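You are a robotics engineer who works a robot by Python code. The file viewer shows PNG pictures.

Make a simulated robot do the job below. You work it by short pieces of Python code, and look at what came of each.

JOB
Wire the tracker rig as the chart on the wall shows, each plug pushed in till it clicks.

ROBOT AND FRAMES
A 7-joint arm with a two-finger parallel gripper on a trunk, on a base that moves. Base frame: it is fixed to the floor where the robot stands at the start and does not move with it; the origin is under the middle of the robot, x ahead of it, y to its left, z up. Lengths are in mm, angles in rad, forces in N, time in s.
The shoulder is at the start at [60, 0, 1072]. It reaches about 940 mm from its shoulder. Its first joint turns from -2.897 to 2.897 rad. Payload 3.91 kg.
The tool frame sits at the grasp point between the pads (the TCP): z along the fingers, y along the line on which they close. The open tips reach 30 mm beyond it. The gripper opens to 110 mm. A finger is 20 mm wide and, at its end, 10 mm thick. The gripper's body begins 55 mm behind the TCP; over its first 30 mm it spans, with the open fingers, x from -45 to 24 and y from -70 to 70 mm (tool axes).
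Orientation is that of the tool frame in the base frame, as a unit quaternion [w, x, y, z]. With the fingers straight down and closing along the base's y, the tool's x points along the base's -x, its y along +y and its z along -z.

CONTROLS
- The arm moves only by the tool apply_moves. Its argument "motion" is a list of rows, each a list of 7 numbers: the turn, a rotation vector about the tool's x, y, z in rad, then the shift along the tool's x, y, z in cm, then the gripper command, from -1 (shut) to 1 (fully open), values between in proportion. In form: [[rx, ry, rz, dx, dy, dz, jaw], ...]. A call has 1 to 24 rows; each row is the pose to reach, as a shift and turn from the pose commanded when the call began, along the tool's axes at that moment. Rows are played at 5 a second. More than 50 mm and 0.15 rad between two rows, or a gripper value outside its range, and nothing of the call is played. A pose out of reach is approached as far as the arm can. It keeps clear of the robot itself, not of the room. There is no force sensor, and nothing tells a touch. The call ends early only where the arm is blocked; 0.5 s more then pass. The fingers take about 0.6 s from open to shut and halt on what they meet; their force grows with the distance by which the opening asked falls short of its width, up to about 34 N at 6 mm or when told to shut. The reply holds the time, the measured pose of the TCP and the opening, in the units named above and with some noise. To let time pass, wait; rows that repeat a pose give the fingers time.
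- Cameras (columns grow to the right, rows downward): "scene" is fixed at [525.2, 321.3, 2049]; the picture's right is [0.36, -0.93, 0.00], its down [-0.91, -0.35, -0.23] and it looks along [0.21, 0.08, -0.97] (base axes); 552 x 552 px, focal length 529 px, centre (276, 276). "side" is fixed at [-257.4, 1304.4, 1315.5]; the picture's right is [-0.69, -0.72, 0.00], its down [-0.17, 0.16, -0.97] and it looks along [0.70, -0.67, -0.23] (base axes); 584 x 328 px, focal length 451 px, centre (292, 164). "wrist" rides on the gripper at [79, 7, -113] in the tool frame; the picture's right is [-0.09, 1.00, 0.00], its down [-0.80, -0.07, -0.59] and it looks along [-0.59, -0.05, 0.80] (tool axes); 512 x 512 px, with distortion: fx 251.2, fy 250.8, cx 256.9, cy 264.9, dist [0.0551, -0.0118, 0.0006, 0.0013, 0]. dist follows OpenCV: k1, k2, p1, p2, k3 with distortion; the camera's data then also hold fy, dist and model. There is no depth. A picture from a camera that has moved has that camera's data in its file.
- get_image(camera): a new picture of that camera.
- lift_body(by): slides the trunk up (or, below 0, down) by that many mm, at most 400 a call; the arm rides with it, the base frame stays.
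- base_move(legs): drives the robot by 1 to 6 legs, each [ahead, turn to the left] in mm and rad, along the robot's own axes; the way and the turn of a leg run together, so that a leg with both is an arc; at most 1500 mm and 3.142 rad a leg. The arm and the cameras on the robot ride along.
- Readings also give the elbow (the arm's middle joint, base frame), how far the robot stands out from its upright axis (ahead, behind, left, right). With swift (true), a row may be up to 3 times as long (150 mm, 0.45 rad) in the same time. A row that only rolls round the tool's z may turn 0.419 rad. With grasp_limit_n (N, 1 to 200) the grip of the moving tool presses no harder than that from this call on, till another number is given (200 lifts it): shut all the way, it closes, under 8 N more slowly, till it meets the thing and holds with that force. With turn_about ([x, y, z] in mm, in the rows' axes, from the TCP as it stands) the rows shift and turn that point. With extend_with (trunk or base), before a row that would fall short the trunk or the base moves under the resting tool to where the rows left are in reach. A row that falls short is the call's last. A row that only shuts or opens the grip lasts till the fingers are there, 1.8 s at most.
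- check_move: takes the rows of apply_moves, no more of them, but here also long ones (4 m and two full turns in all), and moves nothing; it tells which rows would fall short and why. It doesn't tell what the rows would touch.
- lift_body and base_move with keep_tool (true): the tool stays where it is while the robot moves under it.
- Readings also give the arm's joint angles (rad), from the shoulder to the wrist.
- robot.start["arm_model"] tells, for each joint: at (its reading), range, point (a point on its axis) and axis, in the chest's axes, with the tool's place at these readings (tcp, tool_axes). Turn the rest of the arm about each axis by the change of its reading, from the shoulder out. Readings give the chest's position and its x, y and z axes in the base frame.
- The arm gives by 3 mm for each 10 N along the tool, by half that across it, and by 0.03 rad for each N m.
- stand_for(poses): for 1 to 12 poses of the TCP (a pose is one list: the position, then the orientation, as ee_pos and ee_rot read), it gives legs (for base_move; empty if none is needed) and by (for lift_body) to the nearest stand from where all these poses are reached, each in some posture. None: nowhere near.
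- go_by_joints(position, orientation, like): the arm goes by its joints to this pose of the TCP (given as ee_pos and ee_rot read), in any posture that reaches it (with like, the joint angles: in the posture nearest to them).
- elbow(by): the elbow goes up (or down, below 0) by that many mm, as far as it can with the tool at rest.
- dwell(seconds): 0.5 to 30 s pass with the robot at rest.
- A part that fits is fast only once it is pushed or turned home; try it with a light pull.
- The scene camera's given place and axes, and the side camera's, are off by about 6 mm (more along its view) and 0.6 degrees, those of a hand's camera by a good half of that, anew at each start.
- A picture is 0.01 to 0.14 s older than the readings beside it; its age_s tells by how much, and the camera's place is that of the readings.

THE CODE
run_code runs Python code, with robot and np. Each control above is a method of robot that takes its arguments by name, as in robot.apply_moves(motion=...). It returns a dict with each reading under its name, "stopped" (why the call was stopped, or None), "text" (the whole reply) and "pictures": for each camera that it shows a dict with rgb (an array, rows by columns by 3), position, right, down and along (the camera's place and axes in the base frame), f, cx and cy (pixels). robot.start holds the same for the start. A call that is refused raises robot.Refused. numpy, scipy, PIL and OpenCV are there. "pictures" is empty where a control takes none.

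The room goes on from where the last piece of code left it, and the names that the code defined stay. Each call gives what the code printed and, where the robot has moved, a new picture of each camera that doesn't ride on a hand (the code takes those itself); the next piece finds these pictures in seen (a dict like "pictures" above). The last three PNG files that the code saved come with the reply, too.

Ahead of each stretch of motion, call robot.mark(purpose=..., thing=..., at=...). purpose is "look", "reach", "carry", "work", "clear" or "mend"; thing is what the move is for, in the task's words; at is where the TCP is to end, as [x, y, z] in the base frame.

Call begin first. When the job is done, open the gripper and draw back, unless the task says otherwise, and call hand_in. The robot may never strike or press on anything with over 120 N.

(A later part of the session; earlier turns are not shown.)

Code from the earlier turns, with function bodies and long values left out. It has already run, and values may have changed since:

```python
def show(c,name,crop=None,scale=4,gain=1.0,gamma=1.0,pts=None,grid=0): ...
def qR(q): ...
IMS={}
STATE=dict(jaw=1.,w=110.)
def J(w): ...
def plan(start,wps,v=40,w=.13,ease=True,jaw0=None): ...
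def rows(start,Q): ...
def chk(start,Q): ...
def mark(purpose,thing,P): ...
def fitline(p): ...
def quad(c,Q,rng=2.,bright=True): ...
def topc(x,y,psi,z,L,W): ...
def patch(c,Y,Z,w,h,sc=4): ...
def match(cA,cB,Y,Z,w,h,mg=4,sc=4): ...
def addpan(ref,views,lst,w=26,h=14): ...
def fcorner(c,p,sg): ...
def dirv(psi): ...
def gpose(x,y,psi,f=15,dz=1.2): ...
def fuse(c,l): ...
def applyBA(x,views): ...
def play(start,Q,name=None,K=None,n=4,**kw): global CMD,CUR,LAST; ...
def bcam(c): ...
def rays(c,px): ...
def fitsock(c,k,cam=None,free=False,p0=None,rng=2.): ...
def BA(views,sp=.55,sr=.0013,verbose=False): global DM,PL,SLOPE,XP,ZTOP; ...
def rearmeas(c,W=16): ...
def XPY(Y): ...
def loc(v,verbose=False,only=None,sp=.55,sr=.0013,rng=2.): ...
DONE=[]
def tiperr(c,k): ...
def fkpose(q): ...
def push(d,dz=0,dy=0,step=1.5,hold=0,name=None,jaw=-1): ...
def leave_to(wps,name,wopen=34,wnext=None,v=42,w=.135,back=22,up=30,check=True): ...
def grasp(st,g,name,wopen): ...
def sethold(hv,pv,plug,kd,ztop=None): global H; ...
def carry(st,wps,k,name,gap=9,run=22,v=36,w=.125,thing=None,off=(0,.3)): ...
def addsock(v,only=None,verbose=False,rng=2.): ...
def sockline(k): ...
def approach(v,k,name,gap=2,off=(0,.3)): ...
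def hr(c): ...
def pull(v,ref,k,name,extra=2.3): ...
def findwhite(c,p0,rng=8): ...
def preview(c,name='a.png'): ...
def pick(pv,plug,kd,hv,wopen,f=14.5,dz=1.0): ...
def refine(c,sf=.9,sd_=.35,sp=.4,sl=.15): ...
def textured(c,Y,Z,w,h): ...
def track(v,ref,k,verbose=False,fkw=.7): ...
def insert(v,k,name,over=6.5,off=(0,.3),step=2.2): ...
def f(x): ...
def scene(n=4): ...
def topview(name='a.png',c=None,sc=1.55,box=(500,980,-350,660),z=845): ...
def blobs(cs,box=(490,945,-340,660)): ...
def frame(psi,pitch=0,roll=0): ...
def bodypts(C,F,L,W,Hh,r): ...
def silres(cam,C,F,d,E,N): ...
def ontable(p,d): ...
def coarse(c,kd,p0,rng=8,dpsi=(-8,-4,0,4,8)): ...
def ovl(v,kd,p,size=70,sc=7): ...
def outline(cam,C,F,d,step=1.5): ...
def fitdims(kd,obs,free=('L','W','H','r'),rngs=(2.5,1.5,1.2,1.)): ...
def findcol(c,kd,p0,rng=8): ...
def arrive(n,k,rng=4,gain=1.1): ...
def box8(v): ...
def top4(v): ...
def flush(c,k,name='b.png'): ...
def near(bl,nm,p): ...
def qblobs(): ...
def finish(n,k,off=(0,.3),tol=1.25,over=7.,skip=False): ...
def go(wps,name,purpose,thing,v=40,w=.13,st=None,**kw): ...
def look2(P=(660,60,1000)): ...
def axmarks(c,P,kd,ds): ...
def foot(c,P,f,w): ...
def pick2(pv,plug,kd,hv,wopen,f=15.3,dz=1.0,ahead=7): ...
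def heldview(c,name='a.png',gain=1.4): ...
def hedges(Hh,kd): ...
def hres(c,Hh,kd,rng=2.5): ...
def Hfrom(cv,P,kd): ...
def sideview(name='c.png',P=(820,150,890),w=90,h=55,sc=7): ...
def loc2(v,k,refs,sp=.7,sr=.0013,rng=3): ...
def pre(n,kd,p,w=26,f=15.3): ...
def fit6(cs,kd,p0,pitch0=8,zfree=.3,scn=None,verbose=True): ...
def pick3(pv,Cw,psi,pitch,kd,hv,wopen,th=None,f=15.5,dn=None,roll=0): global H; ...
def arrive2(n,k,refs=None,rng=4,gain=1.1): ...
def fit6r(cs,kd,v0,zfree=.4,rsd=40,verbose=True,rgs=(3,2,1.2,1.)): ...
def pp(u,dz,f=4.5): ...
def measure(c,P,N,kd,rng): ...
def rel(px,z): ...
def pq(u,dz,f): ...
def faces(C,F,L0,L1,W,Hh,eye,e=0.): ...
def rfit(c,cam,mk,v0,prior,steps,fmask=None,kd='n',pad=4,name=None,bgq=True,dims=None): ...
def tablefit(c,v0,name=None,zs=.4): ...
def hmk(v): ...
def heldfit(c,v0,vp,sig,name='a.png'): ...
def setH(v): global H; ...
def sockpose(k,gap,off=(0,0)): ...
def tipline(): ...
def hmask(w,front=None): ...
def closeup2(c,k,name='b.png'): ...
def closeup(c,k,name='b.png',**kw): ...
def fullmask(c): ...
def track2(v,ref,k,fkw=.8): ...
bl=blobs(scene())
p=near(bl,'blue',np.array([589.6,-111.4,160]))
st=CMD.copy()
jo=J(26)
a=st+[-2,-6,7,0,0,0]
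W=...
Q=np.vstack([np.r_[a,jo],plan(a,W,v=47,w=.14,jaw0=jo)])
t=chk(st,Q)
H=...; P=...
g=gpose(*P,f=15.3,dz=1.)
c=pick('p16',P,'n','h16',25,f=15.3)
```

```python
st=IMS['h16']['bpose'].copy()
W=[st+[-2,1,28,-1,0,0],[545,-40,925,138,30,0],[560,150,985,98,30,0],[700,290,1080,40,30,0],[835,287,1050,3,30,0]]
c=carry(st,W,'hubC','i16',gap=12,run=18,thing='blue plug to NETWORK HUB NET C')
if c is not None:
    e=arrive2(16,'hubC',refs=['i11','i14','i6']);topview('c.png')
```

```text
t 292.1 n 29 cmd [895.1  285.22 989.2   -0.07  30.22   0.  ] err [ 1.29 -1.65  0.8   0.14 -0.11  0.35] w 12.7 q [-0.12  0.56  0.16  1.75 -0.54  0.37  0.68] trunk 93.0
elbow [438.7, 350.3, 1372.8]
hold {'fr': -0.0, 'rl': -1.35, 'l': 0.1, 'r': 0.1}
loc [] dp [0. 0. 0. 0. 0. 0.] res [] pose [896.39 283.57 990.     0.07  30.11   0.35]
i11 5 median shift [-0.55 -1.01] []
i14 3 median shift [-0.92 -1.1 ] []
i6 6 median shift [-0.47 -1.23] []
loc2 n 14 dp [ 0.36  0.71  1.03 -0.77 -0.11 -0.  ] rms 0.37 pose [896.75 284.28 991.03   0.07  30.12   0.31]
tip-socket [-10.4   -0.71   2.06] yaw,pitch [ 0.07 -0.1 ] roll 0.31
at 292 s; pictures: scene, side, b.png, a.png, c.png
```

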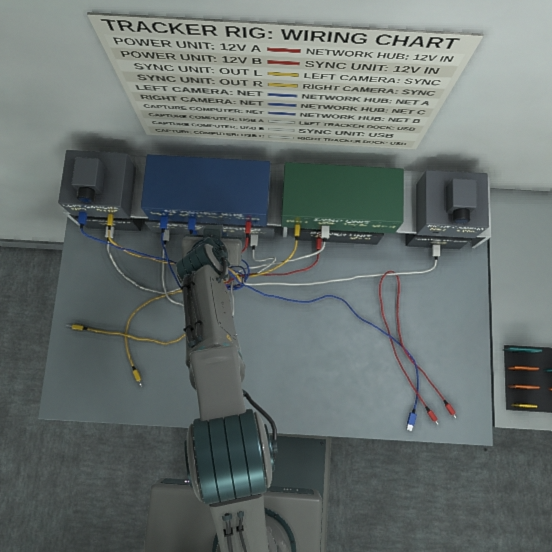

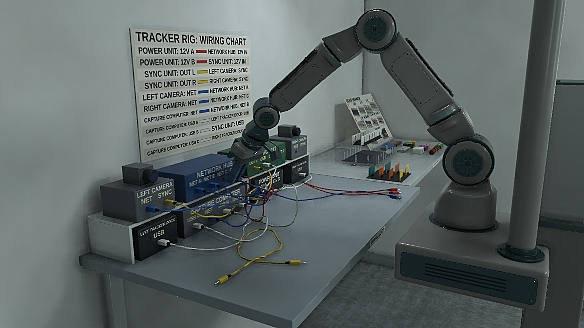

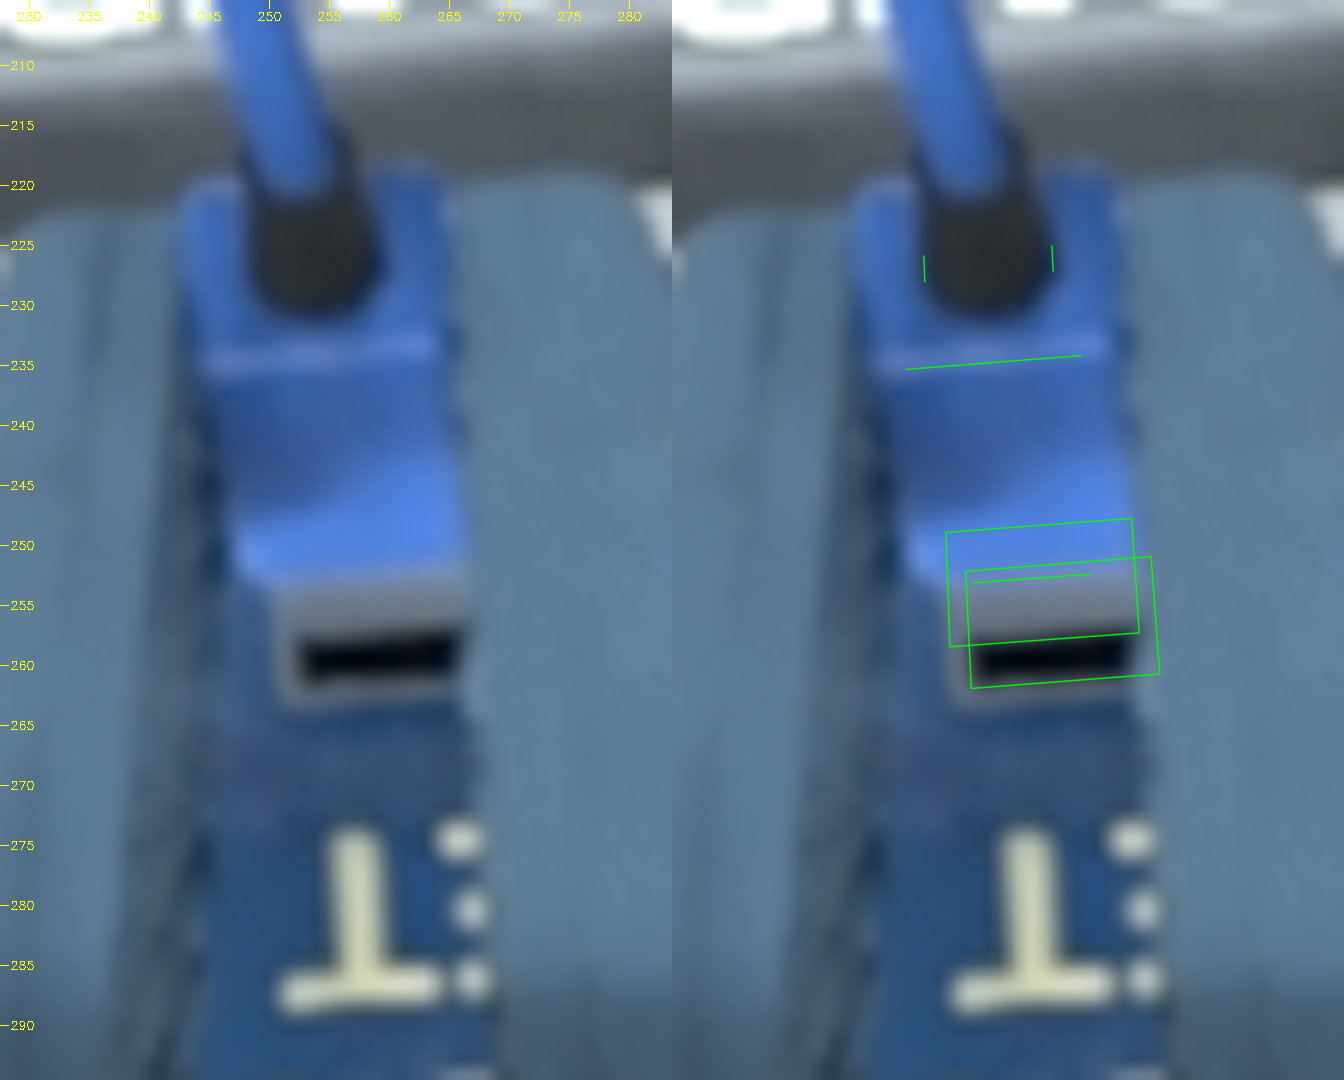

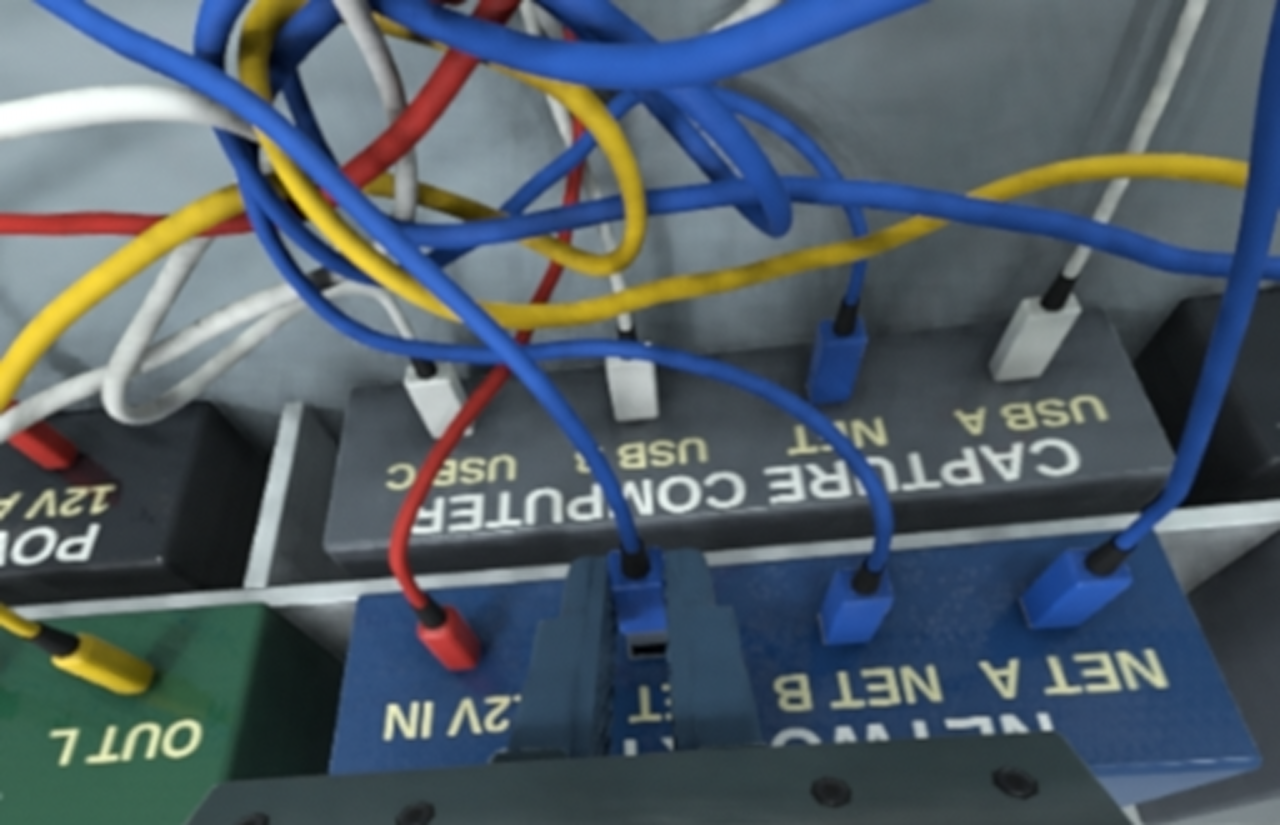

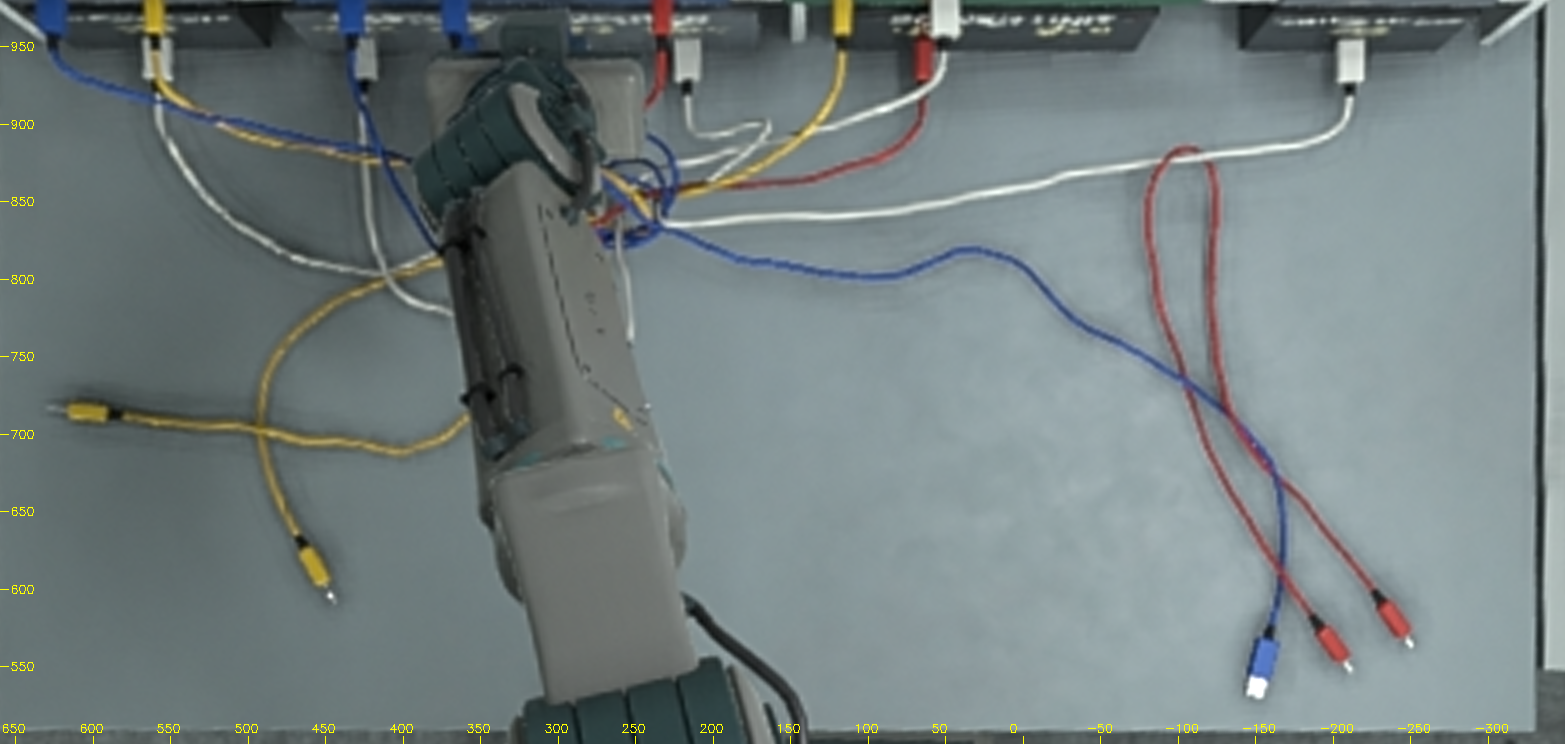

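```python
ok=finish(16,'hubC',off=(0.1,0.25));print(ok,DONE)
topview('c.png',sc=3.2,box=(500,960,-340,120))
```

```text
t 293.1 n 3 cmd [904.1  285.32 989.15  -0.07  30.22   0.  ] err [-0.69  0.97 -0.12  0.13 -0.2  -0.14] w 12.7 q [-0.12  0.58  0.15  1.72 -0.55  0.38  0.68] trunk 93.0
track n 12 centre 1 dp [-0.08 -0.64 -0.02] maxres 0.5 pose [903.32 285.65 989.01   0.06  30.08  -0.19]
tip-socket [-3.83  0.44  0.01] yaw,pitch [ 0.06 -0.14] roll -0.19
t 295.4 n 11 cmd [925.6  285.32 989.15  -0.07  30.22   0.  ] err [-7.08  0.97  0.47 -0.43 -0.31 -0.4 ] w 12.7 q [-0.12  0.62  0.16  1.65 -0.53  0.42  0.66] trunk 93.0
track n 11 centre 0 dp [ 0.01 -0.49  0.22] maxres 0.8 pose [918.54 285.8  989.84  -0.53  29.85  -0.39]
tip-socket [11.27  0.09  0.68] yaw,pitch [-0.53 -0.37] roll -0.39
hold {'fr': -0.0, 'rl': -1.45, 'l': 0.2, 'r': -0.0}
depth measure 12.73 of 11.5
t 296.5 n 4 cmd [915.74 285.32 989.15  -0.07  30.22   0.  ] err [ 2.    0.05 -1.14 -0.45  0.68 -0.2 ] w 12.7 q [-0.13  0.61  0.14  1.67 -0.55  0.38  0.68] trunk 93.0
track n 11 centre 0 dp [0.33 0.31 1.21] maxres 0.7 pose [918.07 285.68 989.21  -0.5   30.95  -0.18]
tip-socket [11.28  0.07  0.83] yaw,pitch [-0.5   0.72] roll -0.18
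hold {'fr': -0.0, 'rl': -1.45, 'l': 0.1, 'r': -0.0}
HOLDS
True ['ccB', 'rdUSB', 'ccC', 'pwA', 'syUSB', 'hub12', 'ldUSB', 'ccA', 'syL', 'ccNET', 'hubB', 'lcSYNC', 'hubA', 'lcNET', 'hubC']
at 297 s; pictures: scene, side, b.png, c.png
```

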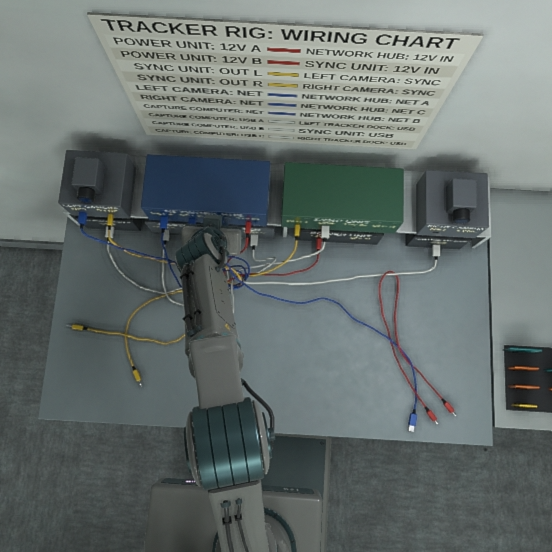

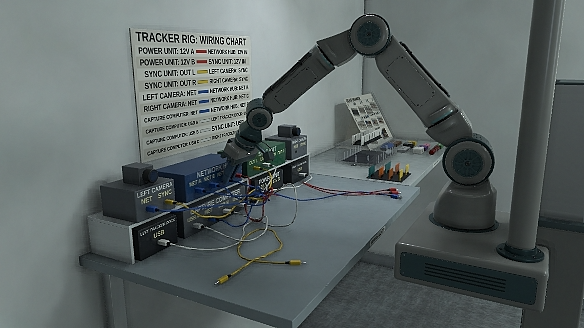

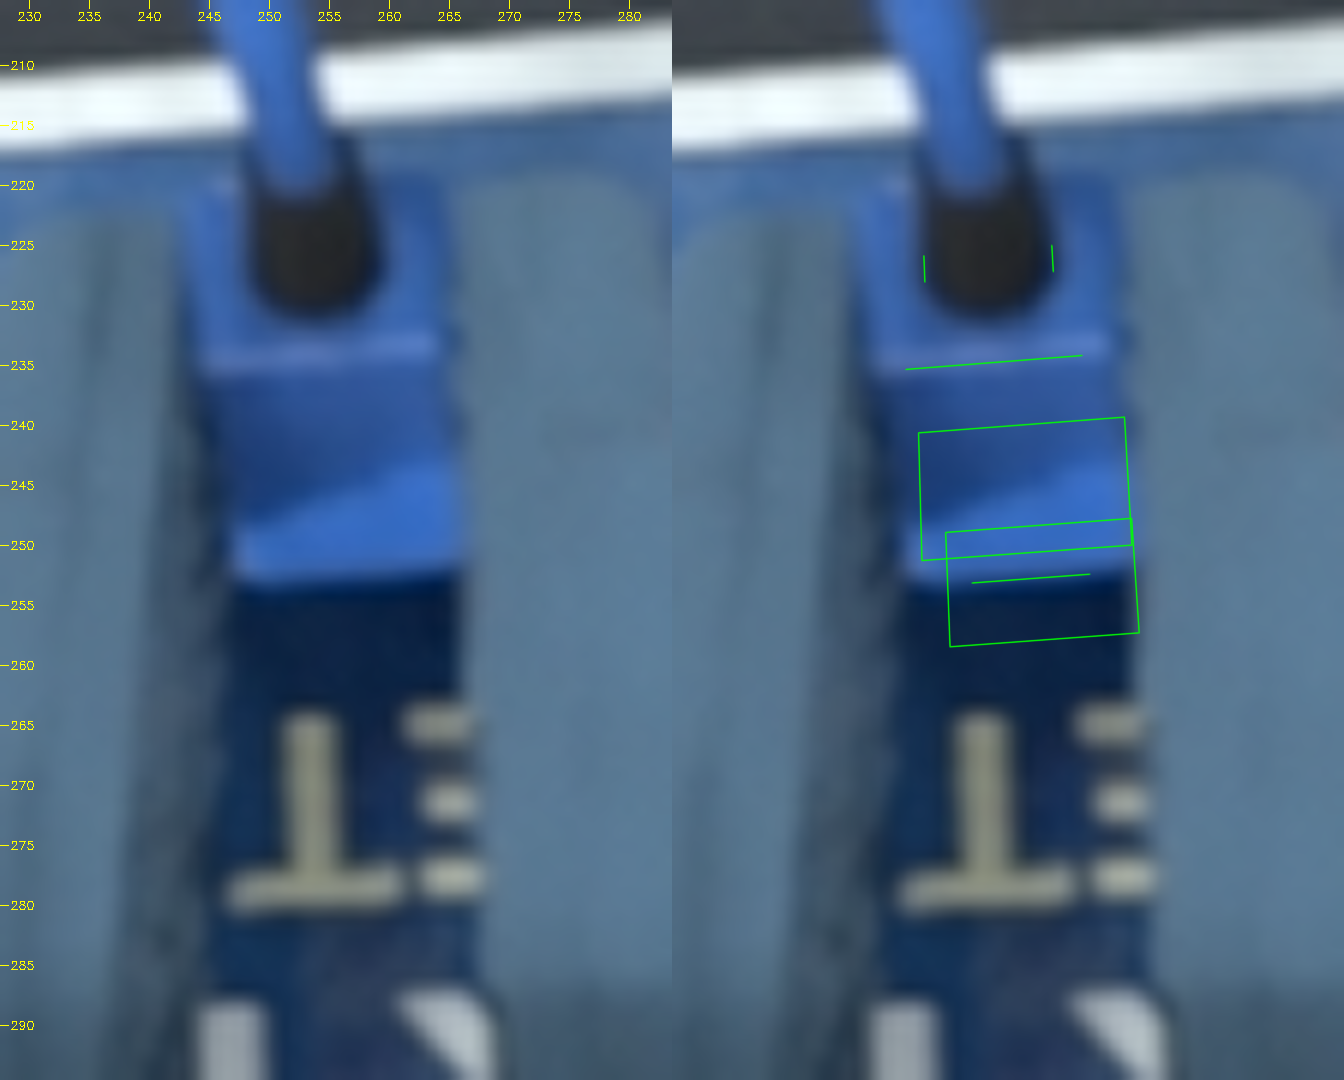

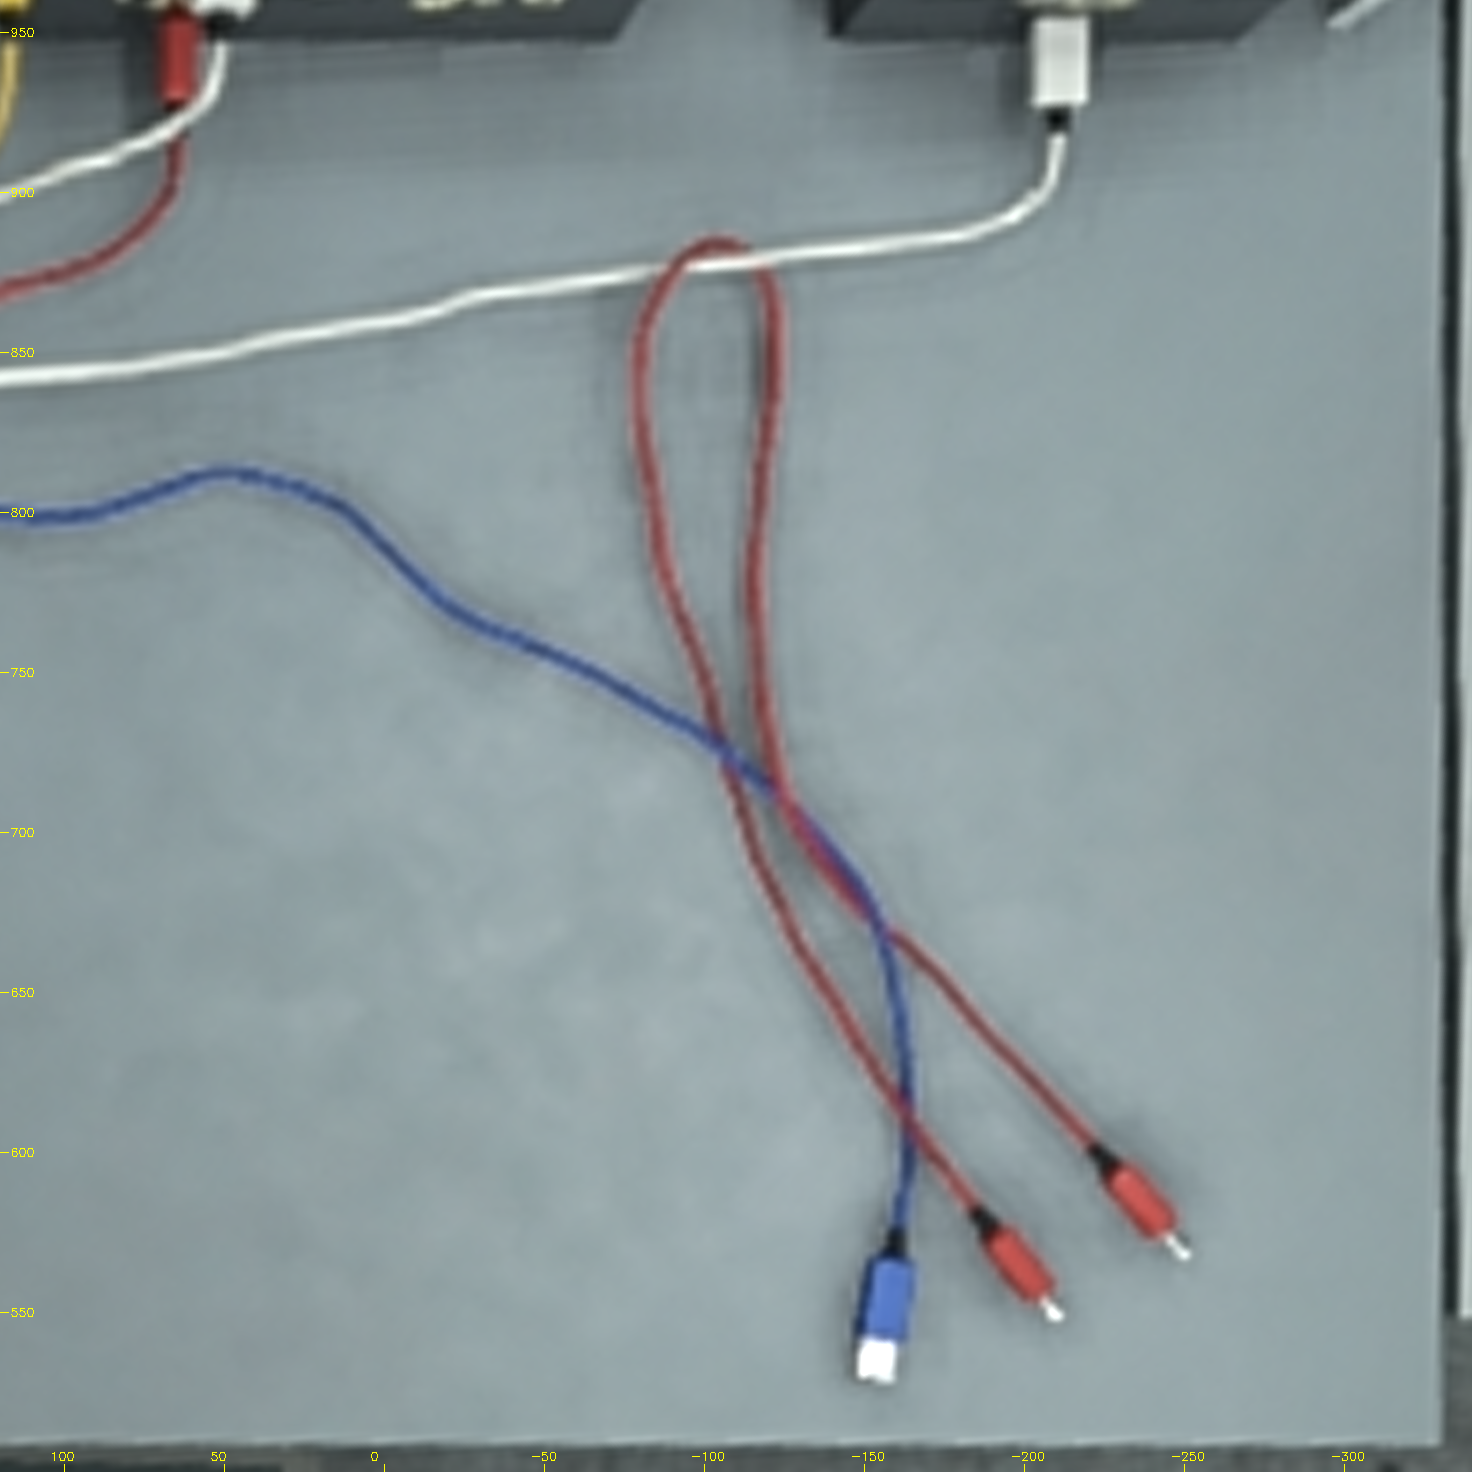

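```python
bl=blobs(scene());p=near(bl,'red',np.array([566,-198,-146]));print(p)
g=gpose(*p,f=15.3,dz=40)
STATE.update(next='red plug',sock=None)
c=leave_to([[830,220,1080,-20,30],[660,-70,1040,-100,30],g+[6,4,38,3,0,0],g],'p17',wopen=26,wnext=22,v=47,w=.14)
if c is not None:
    P=pre(17,'p',p,22);print(P,LAST['elbow'])
    topview('c.png')
```

```text
red [936.8  64.3] axis 178 area 184
red [714.1 603. ] axis 86 area 151
red [615. 457.] axis 30 area 211
red [ 584.8 -235.9] axis 40 area 279
red [ 565.  -197.9] axis 39 area 273
yel [714.2 603.1] axis 85 area 197
yel [614.9 457. ] axis 29 area 244
blue [ 554.2 -157.2] axis 171 area 349
white [ 934.9 -211.3] axis 124 area 172
[ 565.01 -197.87 -141.42]
t 302.3 n 22 cmd [ 576.97 -188.33  911.8  -141.42   30.      0.  ] err [-3.24  3.51 -1.64 -0.23  0.13  0.21] w 22.1 q [ 0.26  0.67 -0.5   1.97 -0.33  0.7   2.04] trunk 93.0
loc [] dp [0. 0. 0. 0. 0. 0.] res [] pose [ 573.72 -184.83  910.16 -141.64   30.13    0.21]
p plug [ 565.42 -197.97 -141.53] rms 0.24 n 49
[ 565.42 -197.97 -141.53] [484.4, 242.9, 1348.7]
at 302 s; pictures: scene, side, a.png, b.png, c.png
```

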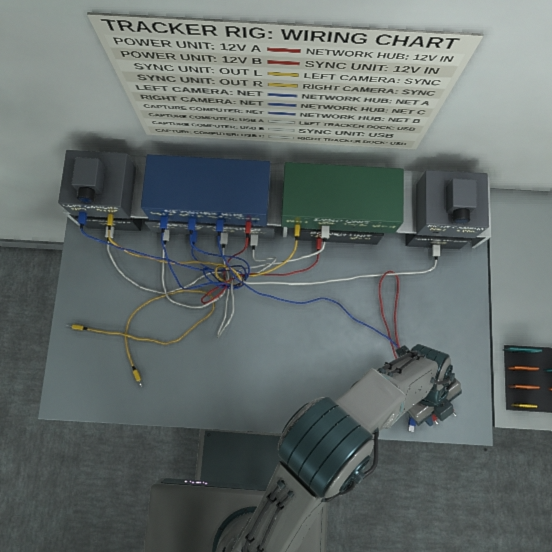

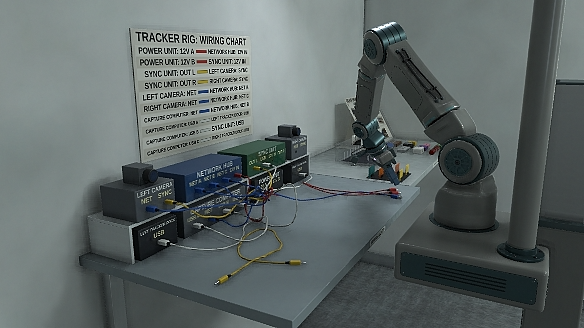

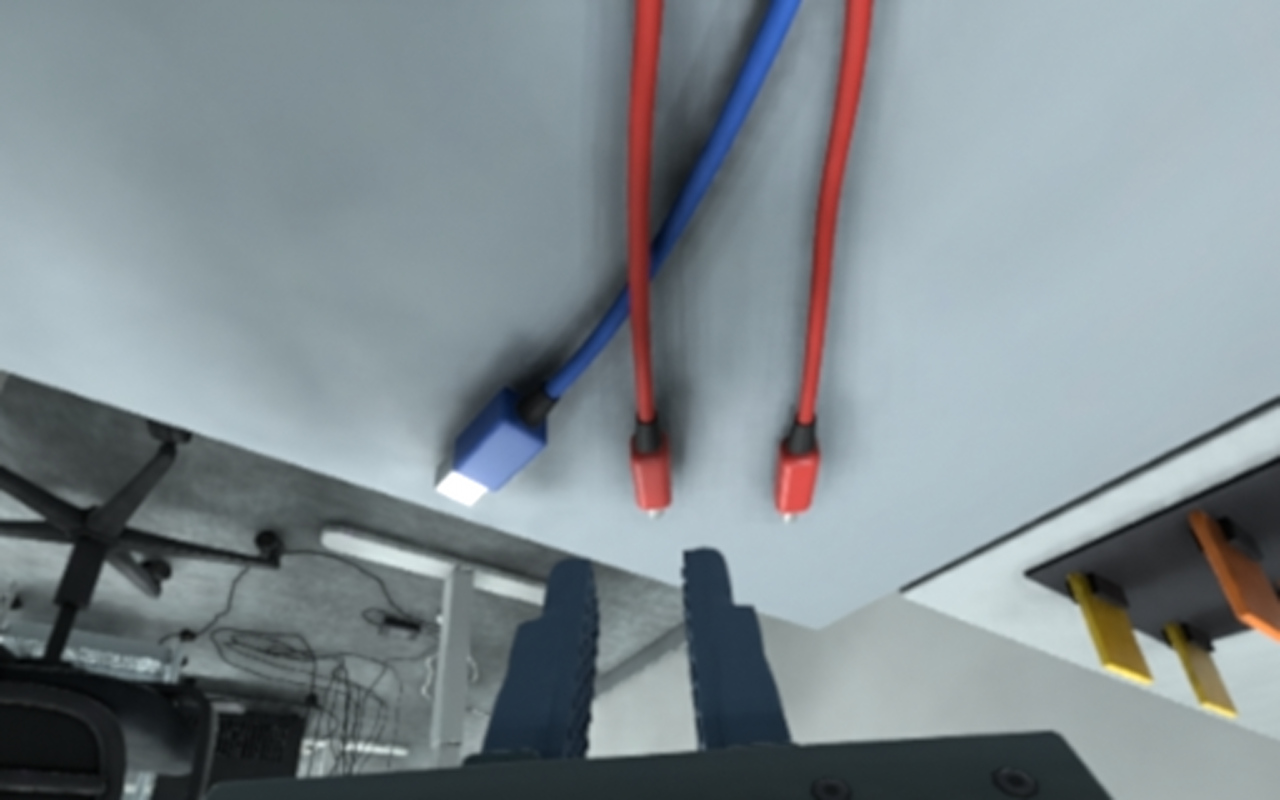

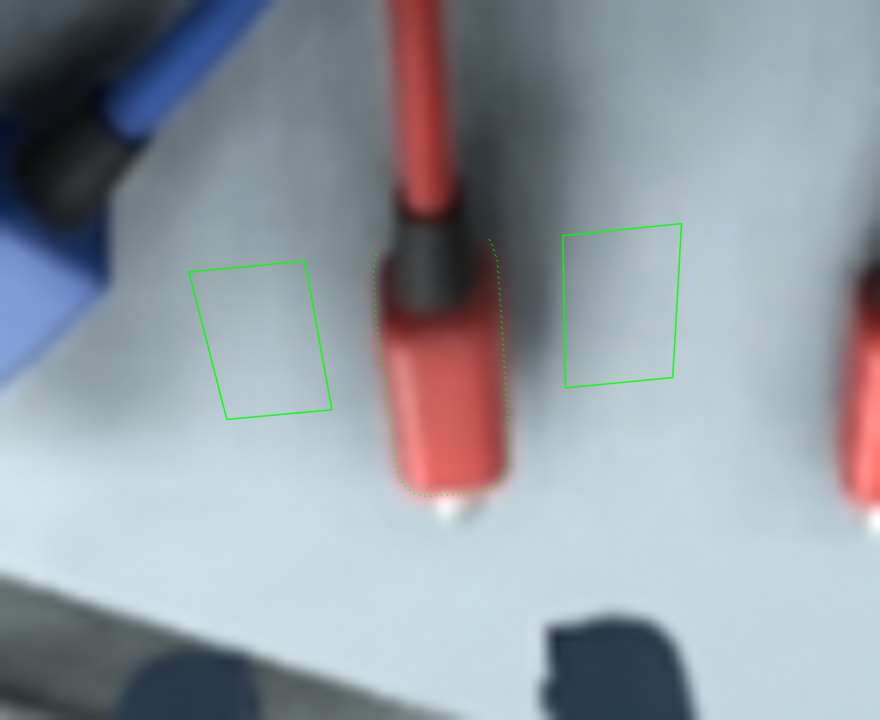

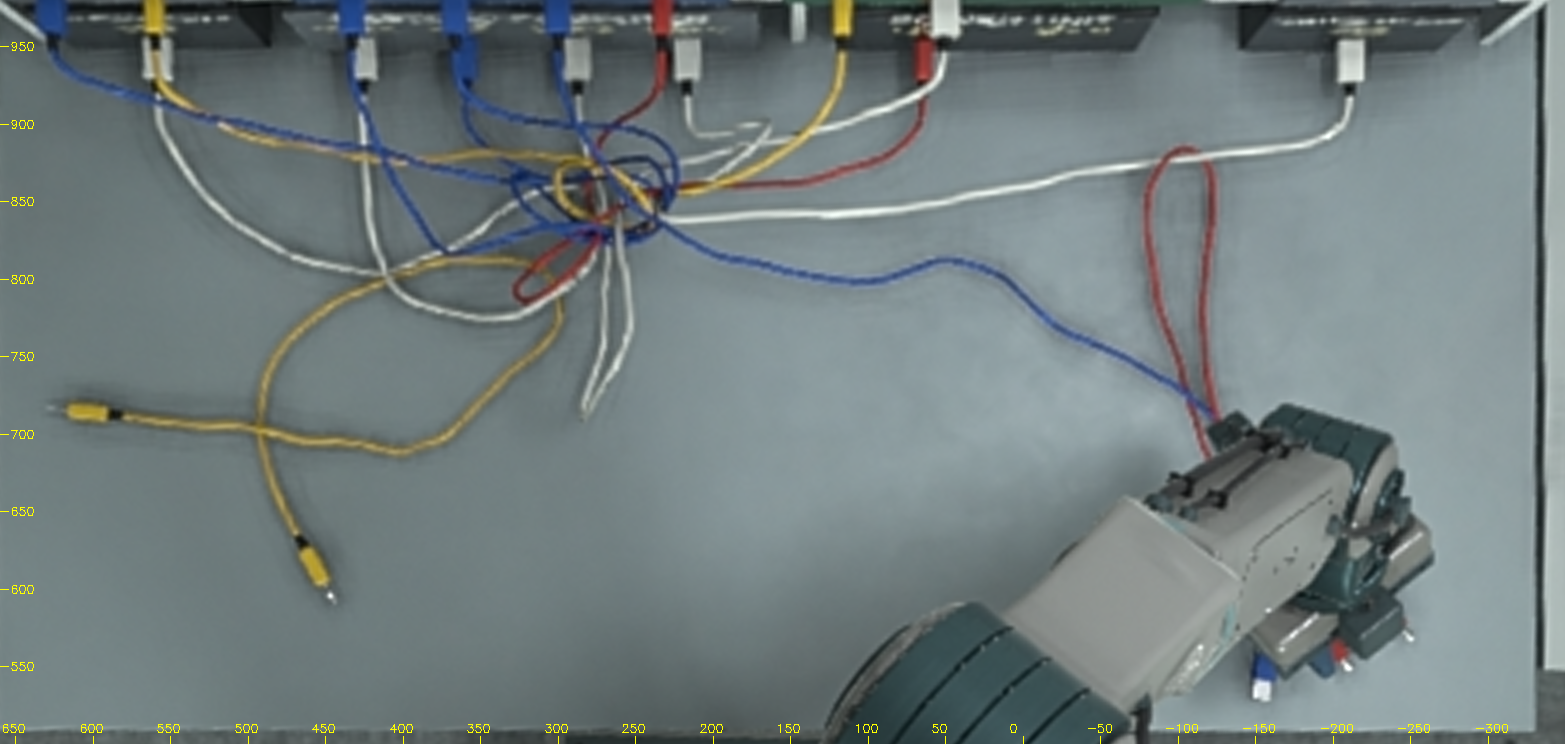

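```python
c=pick('p17',P,'p','h17',22,f=15.3)
refine(c,sd_=.5,sp=.5);heldview(c,'a.png');print(H, sockpose('pwB',12))
# height of the white cable in front of the power unit
print([ (k,IMS[k]['bpose'].round(0).tolist()) for k in ('i2','i4','i5','i9')])
sideview('b.png',P=(880,-20,890),w=55,h=40,sc=11)
```

```text
t 304.7 n 7 cmd [ 577.4  -188.45  872.8  -141.53   30.      0.  ] err [ 1.37 -1.36 -0.54  0.01 -0.48 -0.02] w 9.7 q [ 0.28  0.76 -0.48  1.94 -0.3   0.64  2.04] trunk 93.0
pose [ 578.59 -189.41  872.42 -141.58   29.53   -0.02] fwd 15.64 down 26.12
res-ref {'fr': 0.4, 'rl': 1.5, 'l': 0.9, 'r': 0.9}
refine fwd,up,pitch,lat [ 0.33  0.25 -0.27 -0.23]
hold {'fr': -0.1, 'rl': 0.7, 'l': 0.6, 'r': 0.5}
{'C': array([-1.15, -0.23, 30.38]), 'ax': array([-0.87,  0.  ,  0.5 ]), 'tip': 20.85, 'kd': 'p'} [898.53 -24.37 894.18  -0.07  29.8    0.  ]
[('i2', [902.0, -206.0, 895.0, -0.0, 30.0, 0.0]), ('i4', [900.0, 64.0, 897.0, 0.0, 30.0, -0.0]), ('i5', [904.0, 59.0, 993.0, -0.0, 31.0, -0.0]), ('i9', [892.0, 120.0, 992.0, -0.0, 30.0, -0.0])]
at 305 s; pictures: scene, side, a.png, b.png
```

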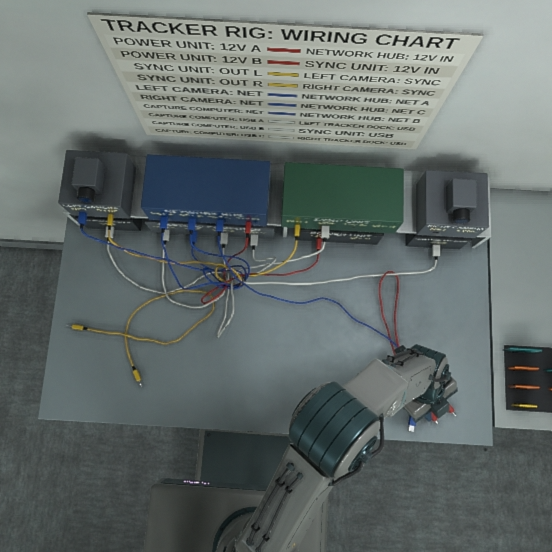

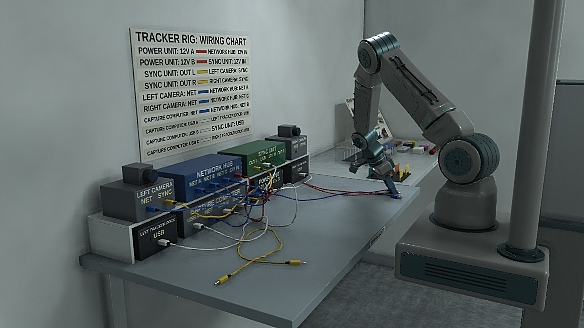

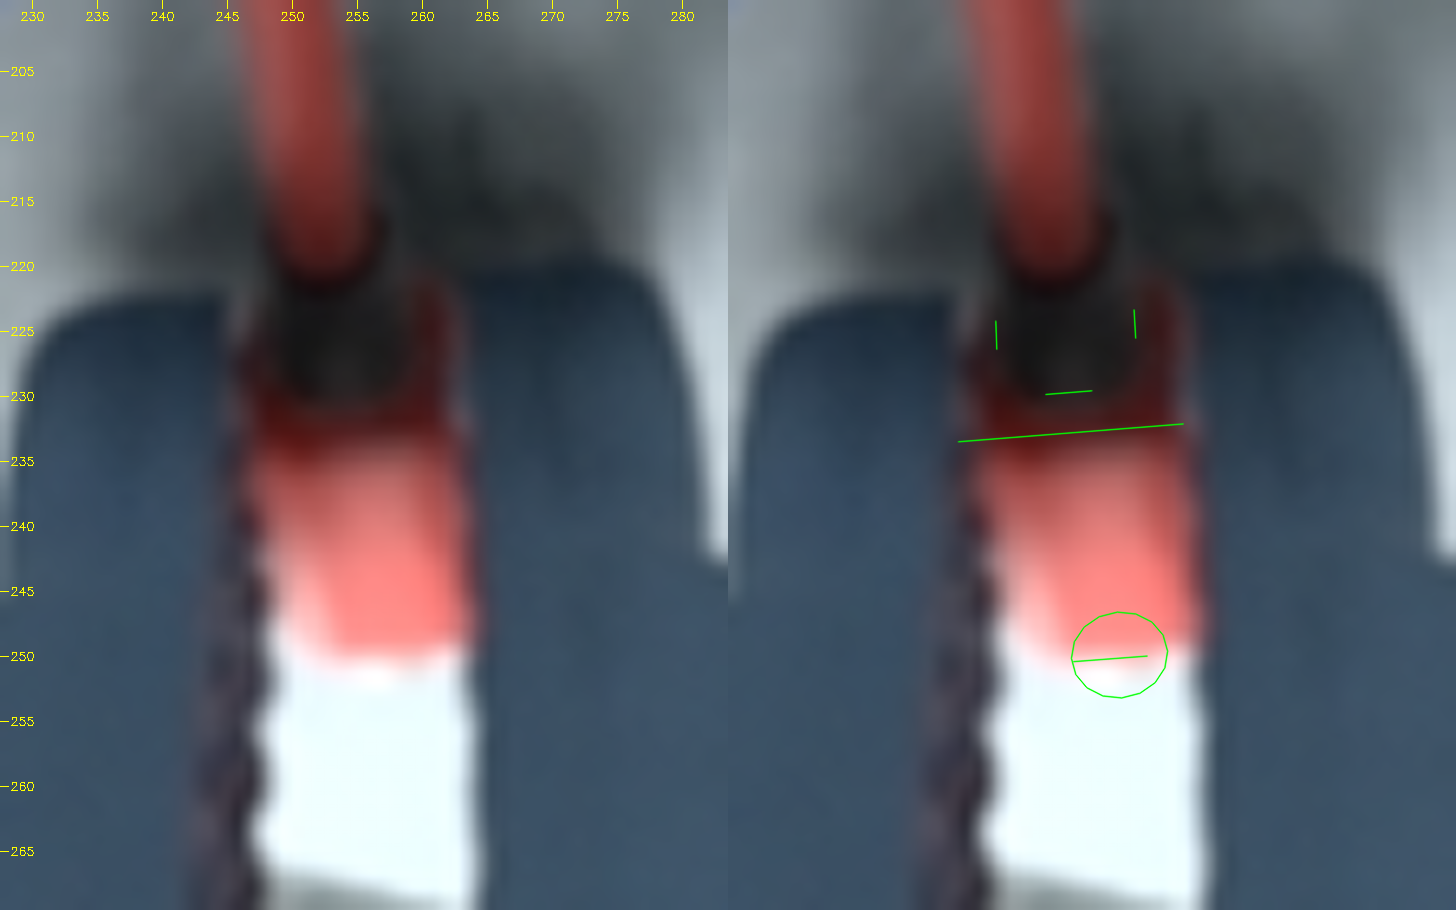

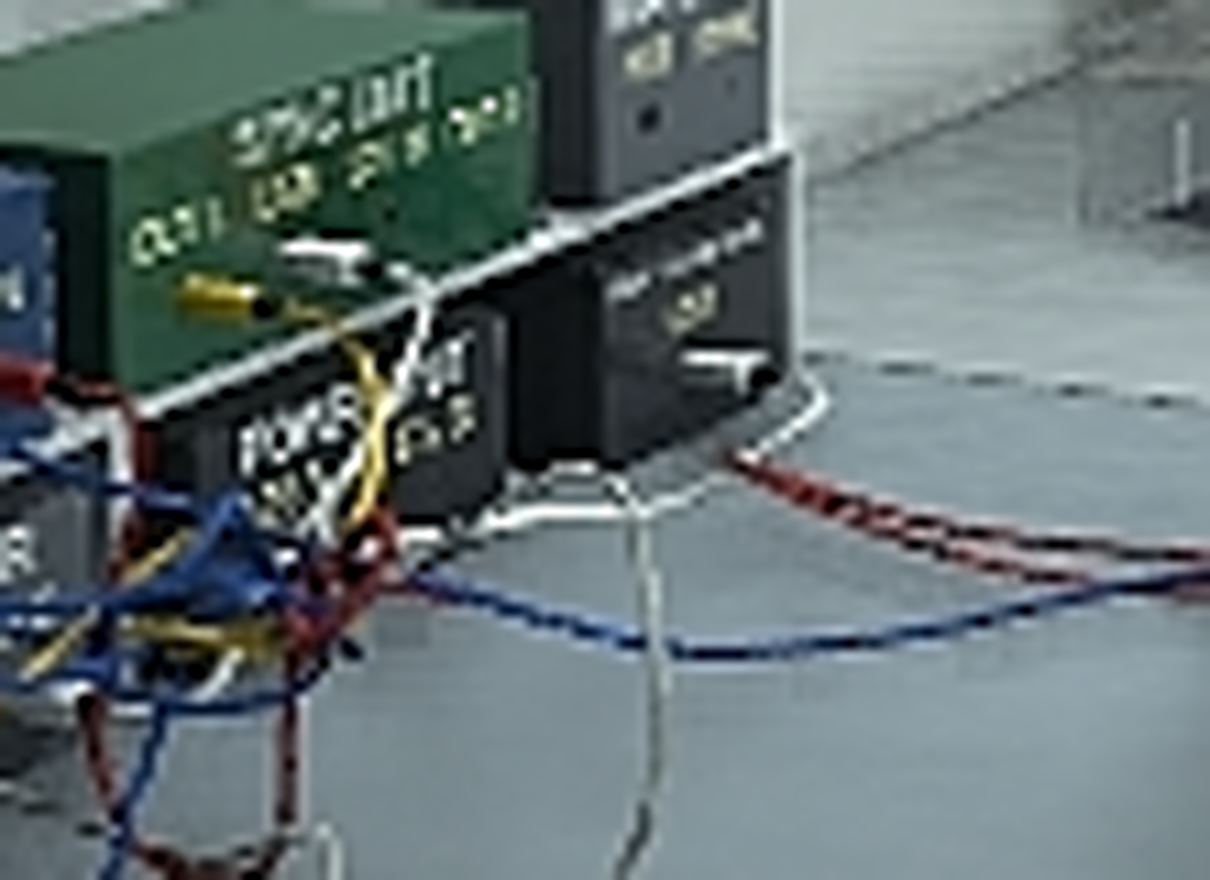

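```python
st=IMS['h17']['bpose'].copy()
W=[st+[3,0,32,2,0,0],[650,-205,935,-108,30,0],[765,-125,960,-48,30,0],[868,-26,950,-2,30,0]]
c=carry(st,W,'pwB','i17',gap=12,run=9,thing='red plug to POWER UNIT 12V B')
if c is not None:
    e=arrive2(17,'pwB',refs=['i4','i5','i2']);topview('c.png')
```

```text
t 310.7 n 26 cmd [898.53 -24.37 894.48  -0.07  29.8    0.  ] err [ 0.96 -1.07 -1.14  0.07 -0.13  0.1 ] w 9.7 q [ 0.77  0.87  0.6   1.67 -0.83  0.3   0.27] trunk 93.0
elbow [507.5, 126.1, 1291.2]
refine fwd,up,pitch,lat [ 0.69  0.04 -0.11  0.15]
hold {'fr': -0.0, 'rl': 0.3, 'l': -0.6, 'r': -0.3}
loc [] dp [0. 0. 0. 0. 0. 0.] res [] pose [899.49 -25.44 893.34  -0.    29.67   0.1 ]
i5 1 median shift [-0.18 -0.13] []
loc2 n 1 dp [-0.03  0.13  0.11  0.04 -0.02  0.03] rms 0.09 pose [899.46 -25.31 893.45  -0.    29.67   0.1 ]
tip-socket [-10.44  -0.7   -0.83] yaw,pitch [ 0.   -0.24] roll 0.10
at 311 s; pictures: scene, side, b.png, a.png, c.png
```

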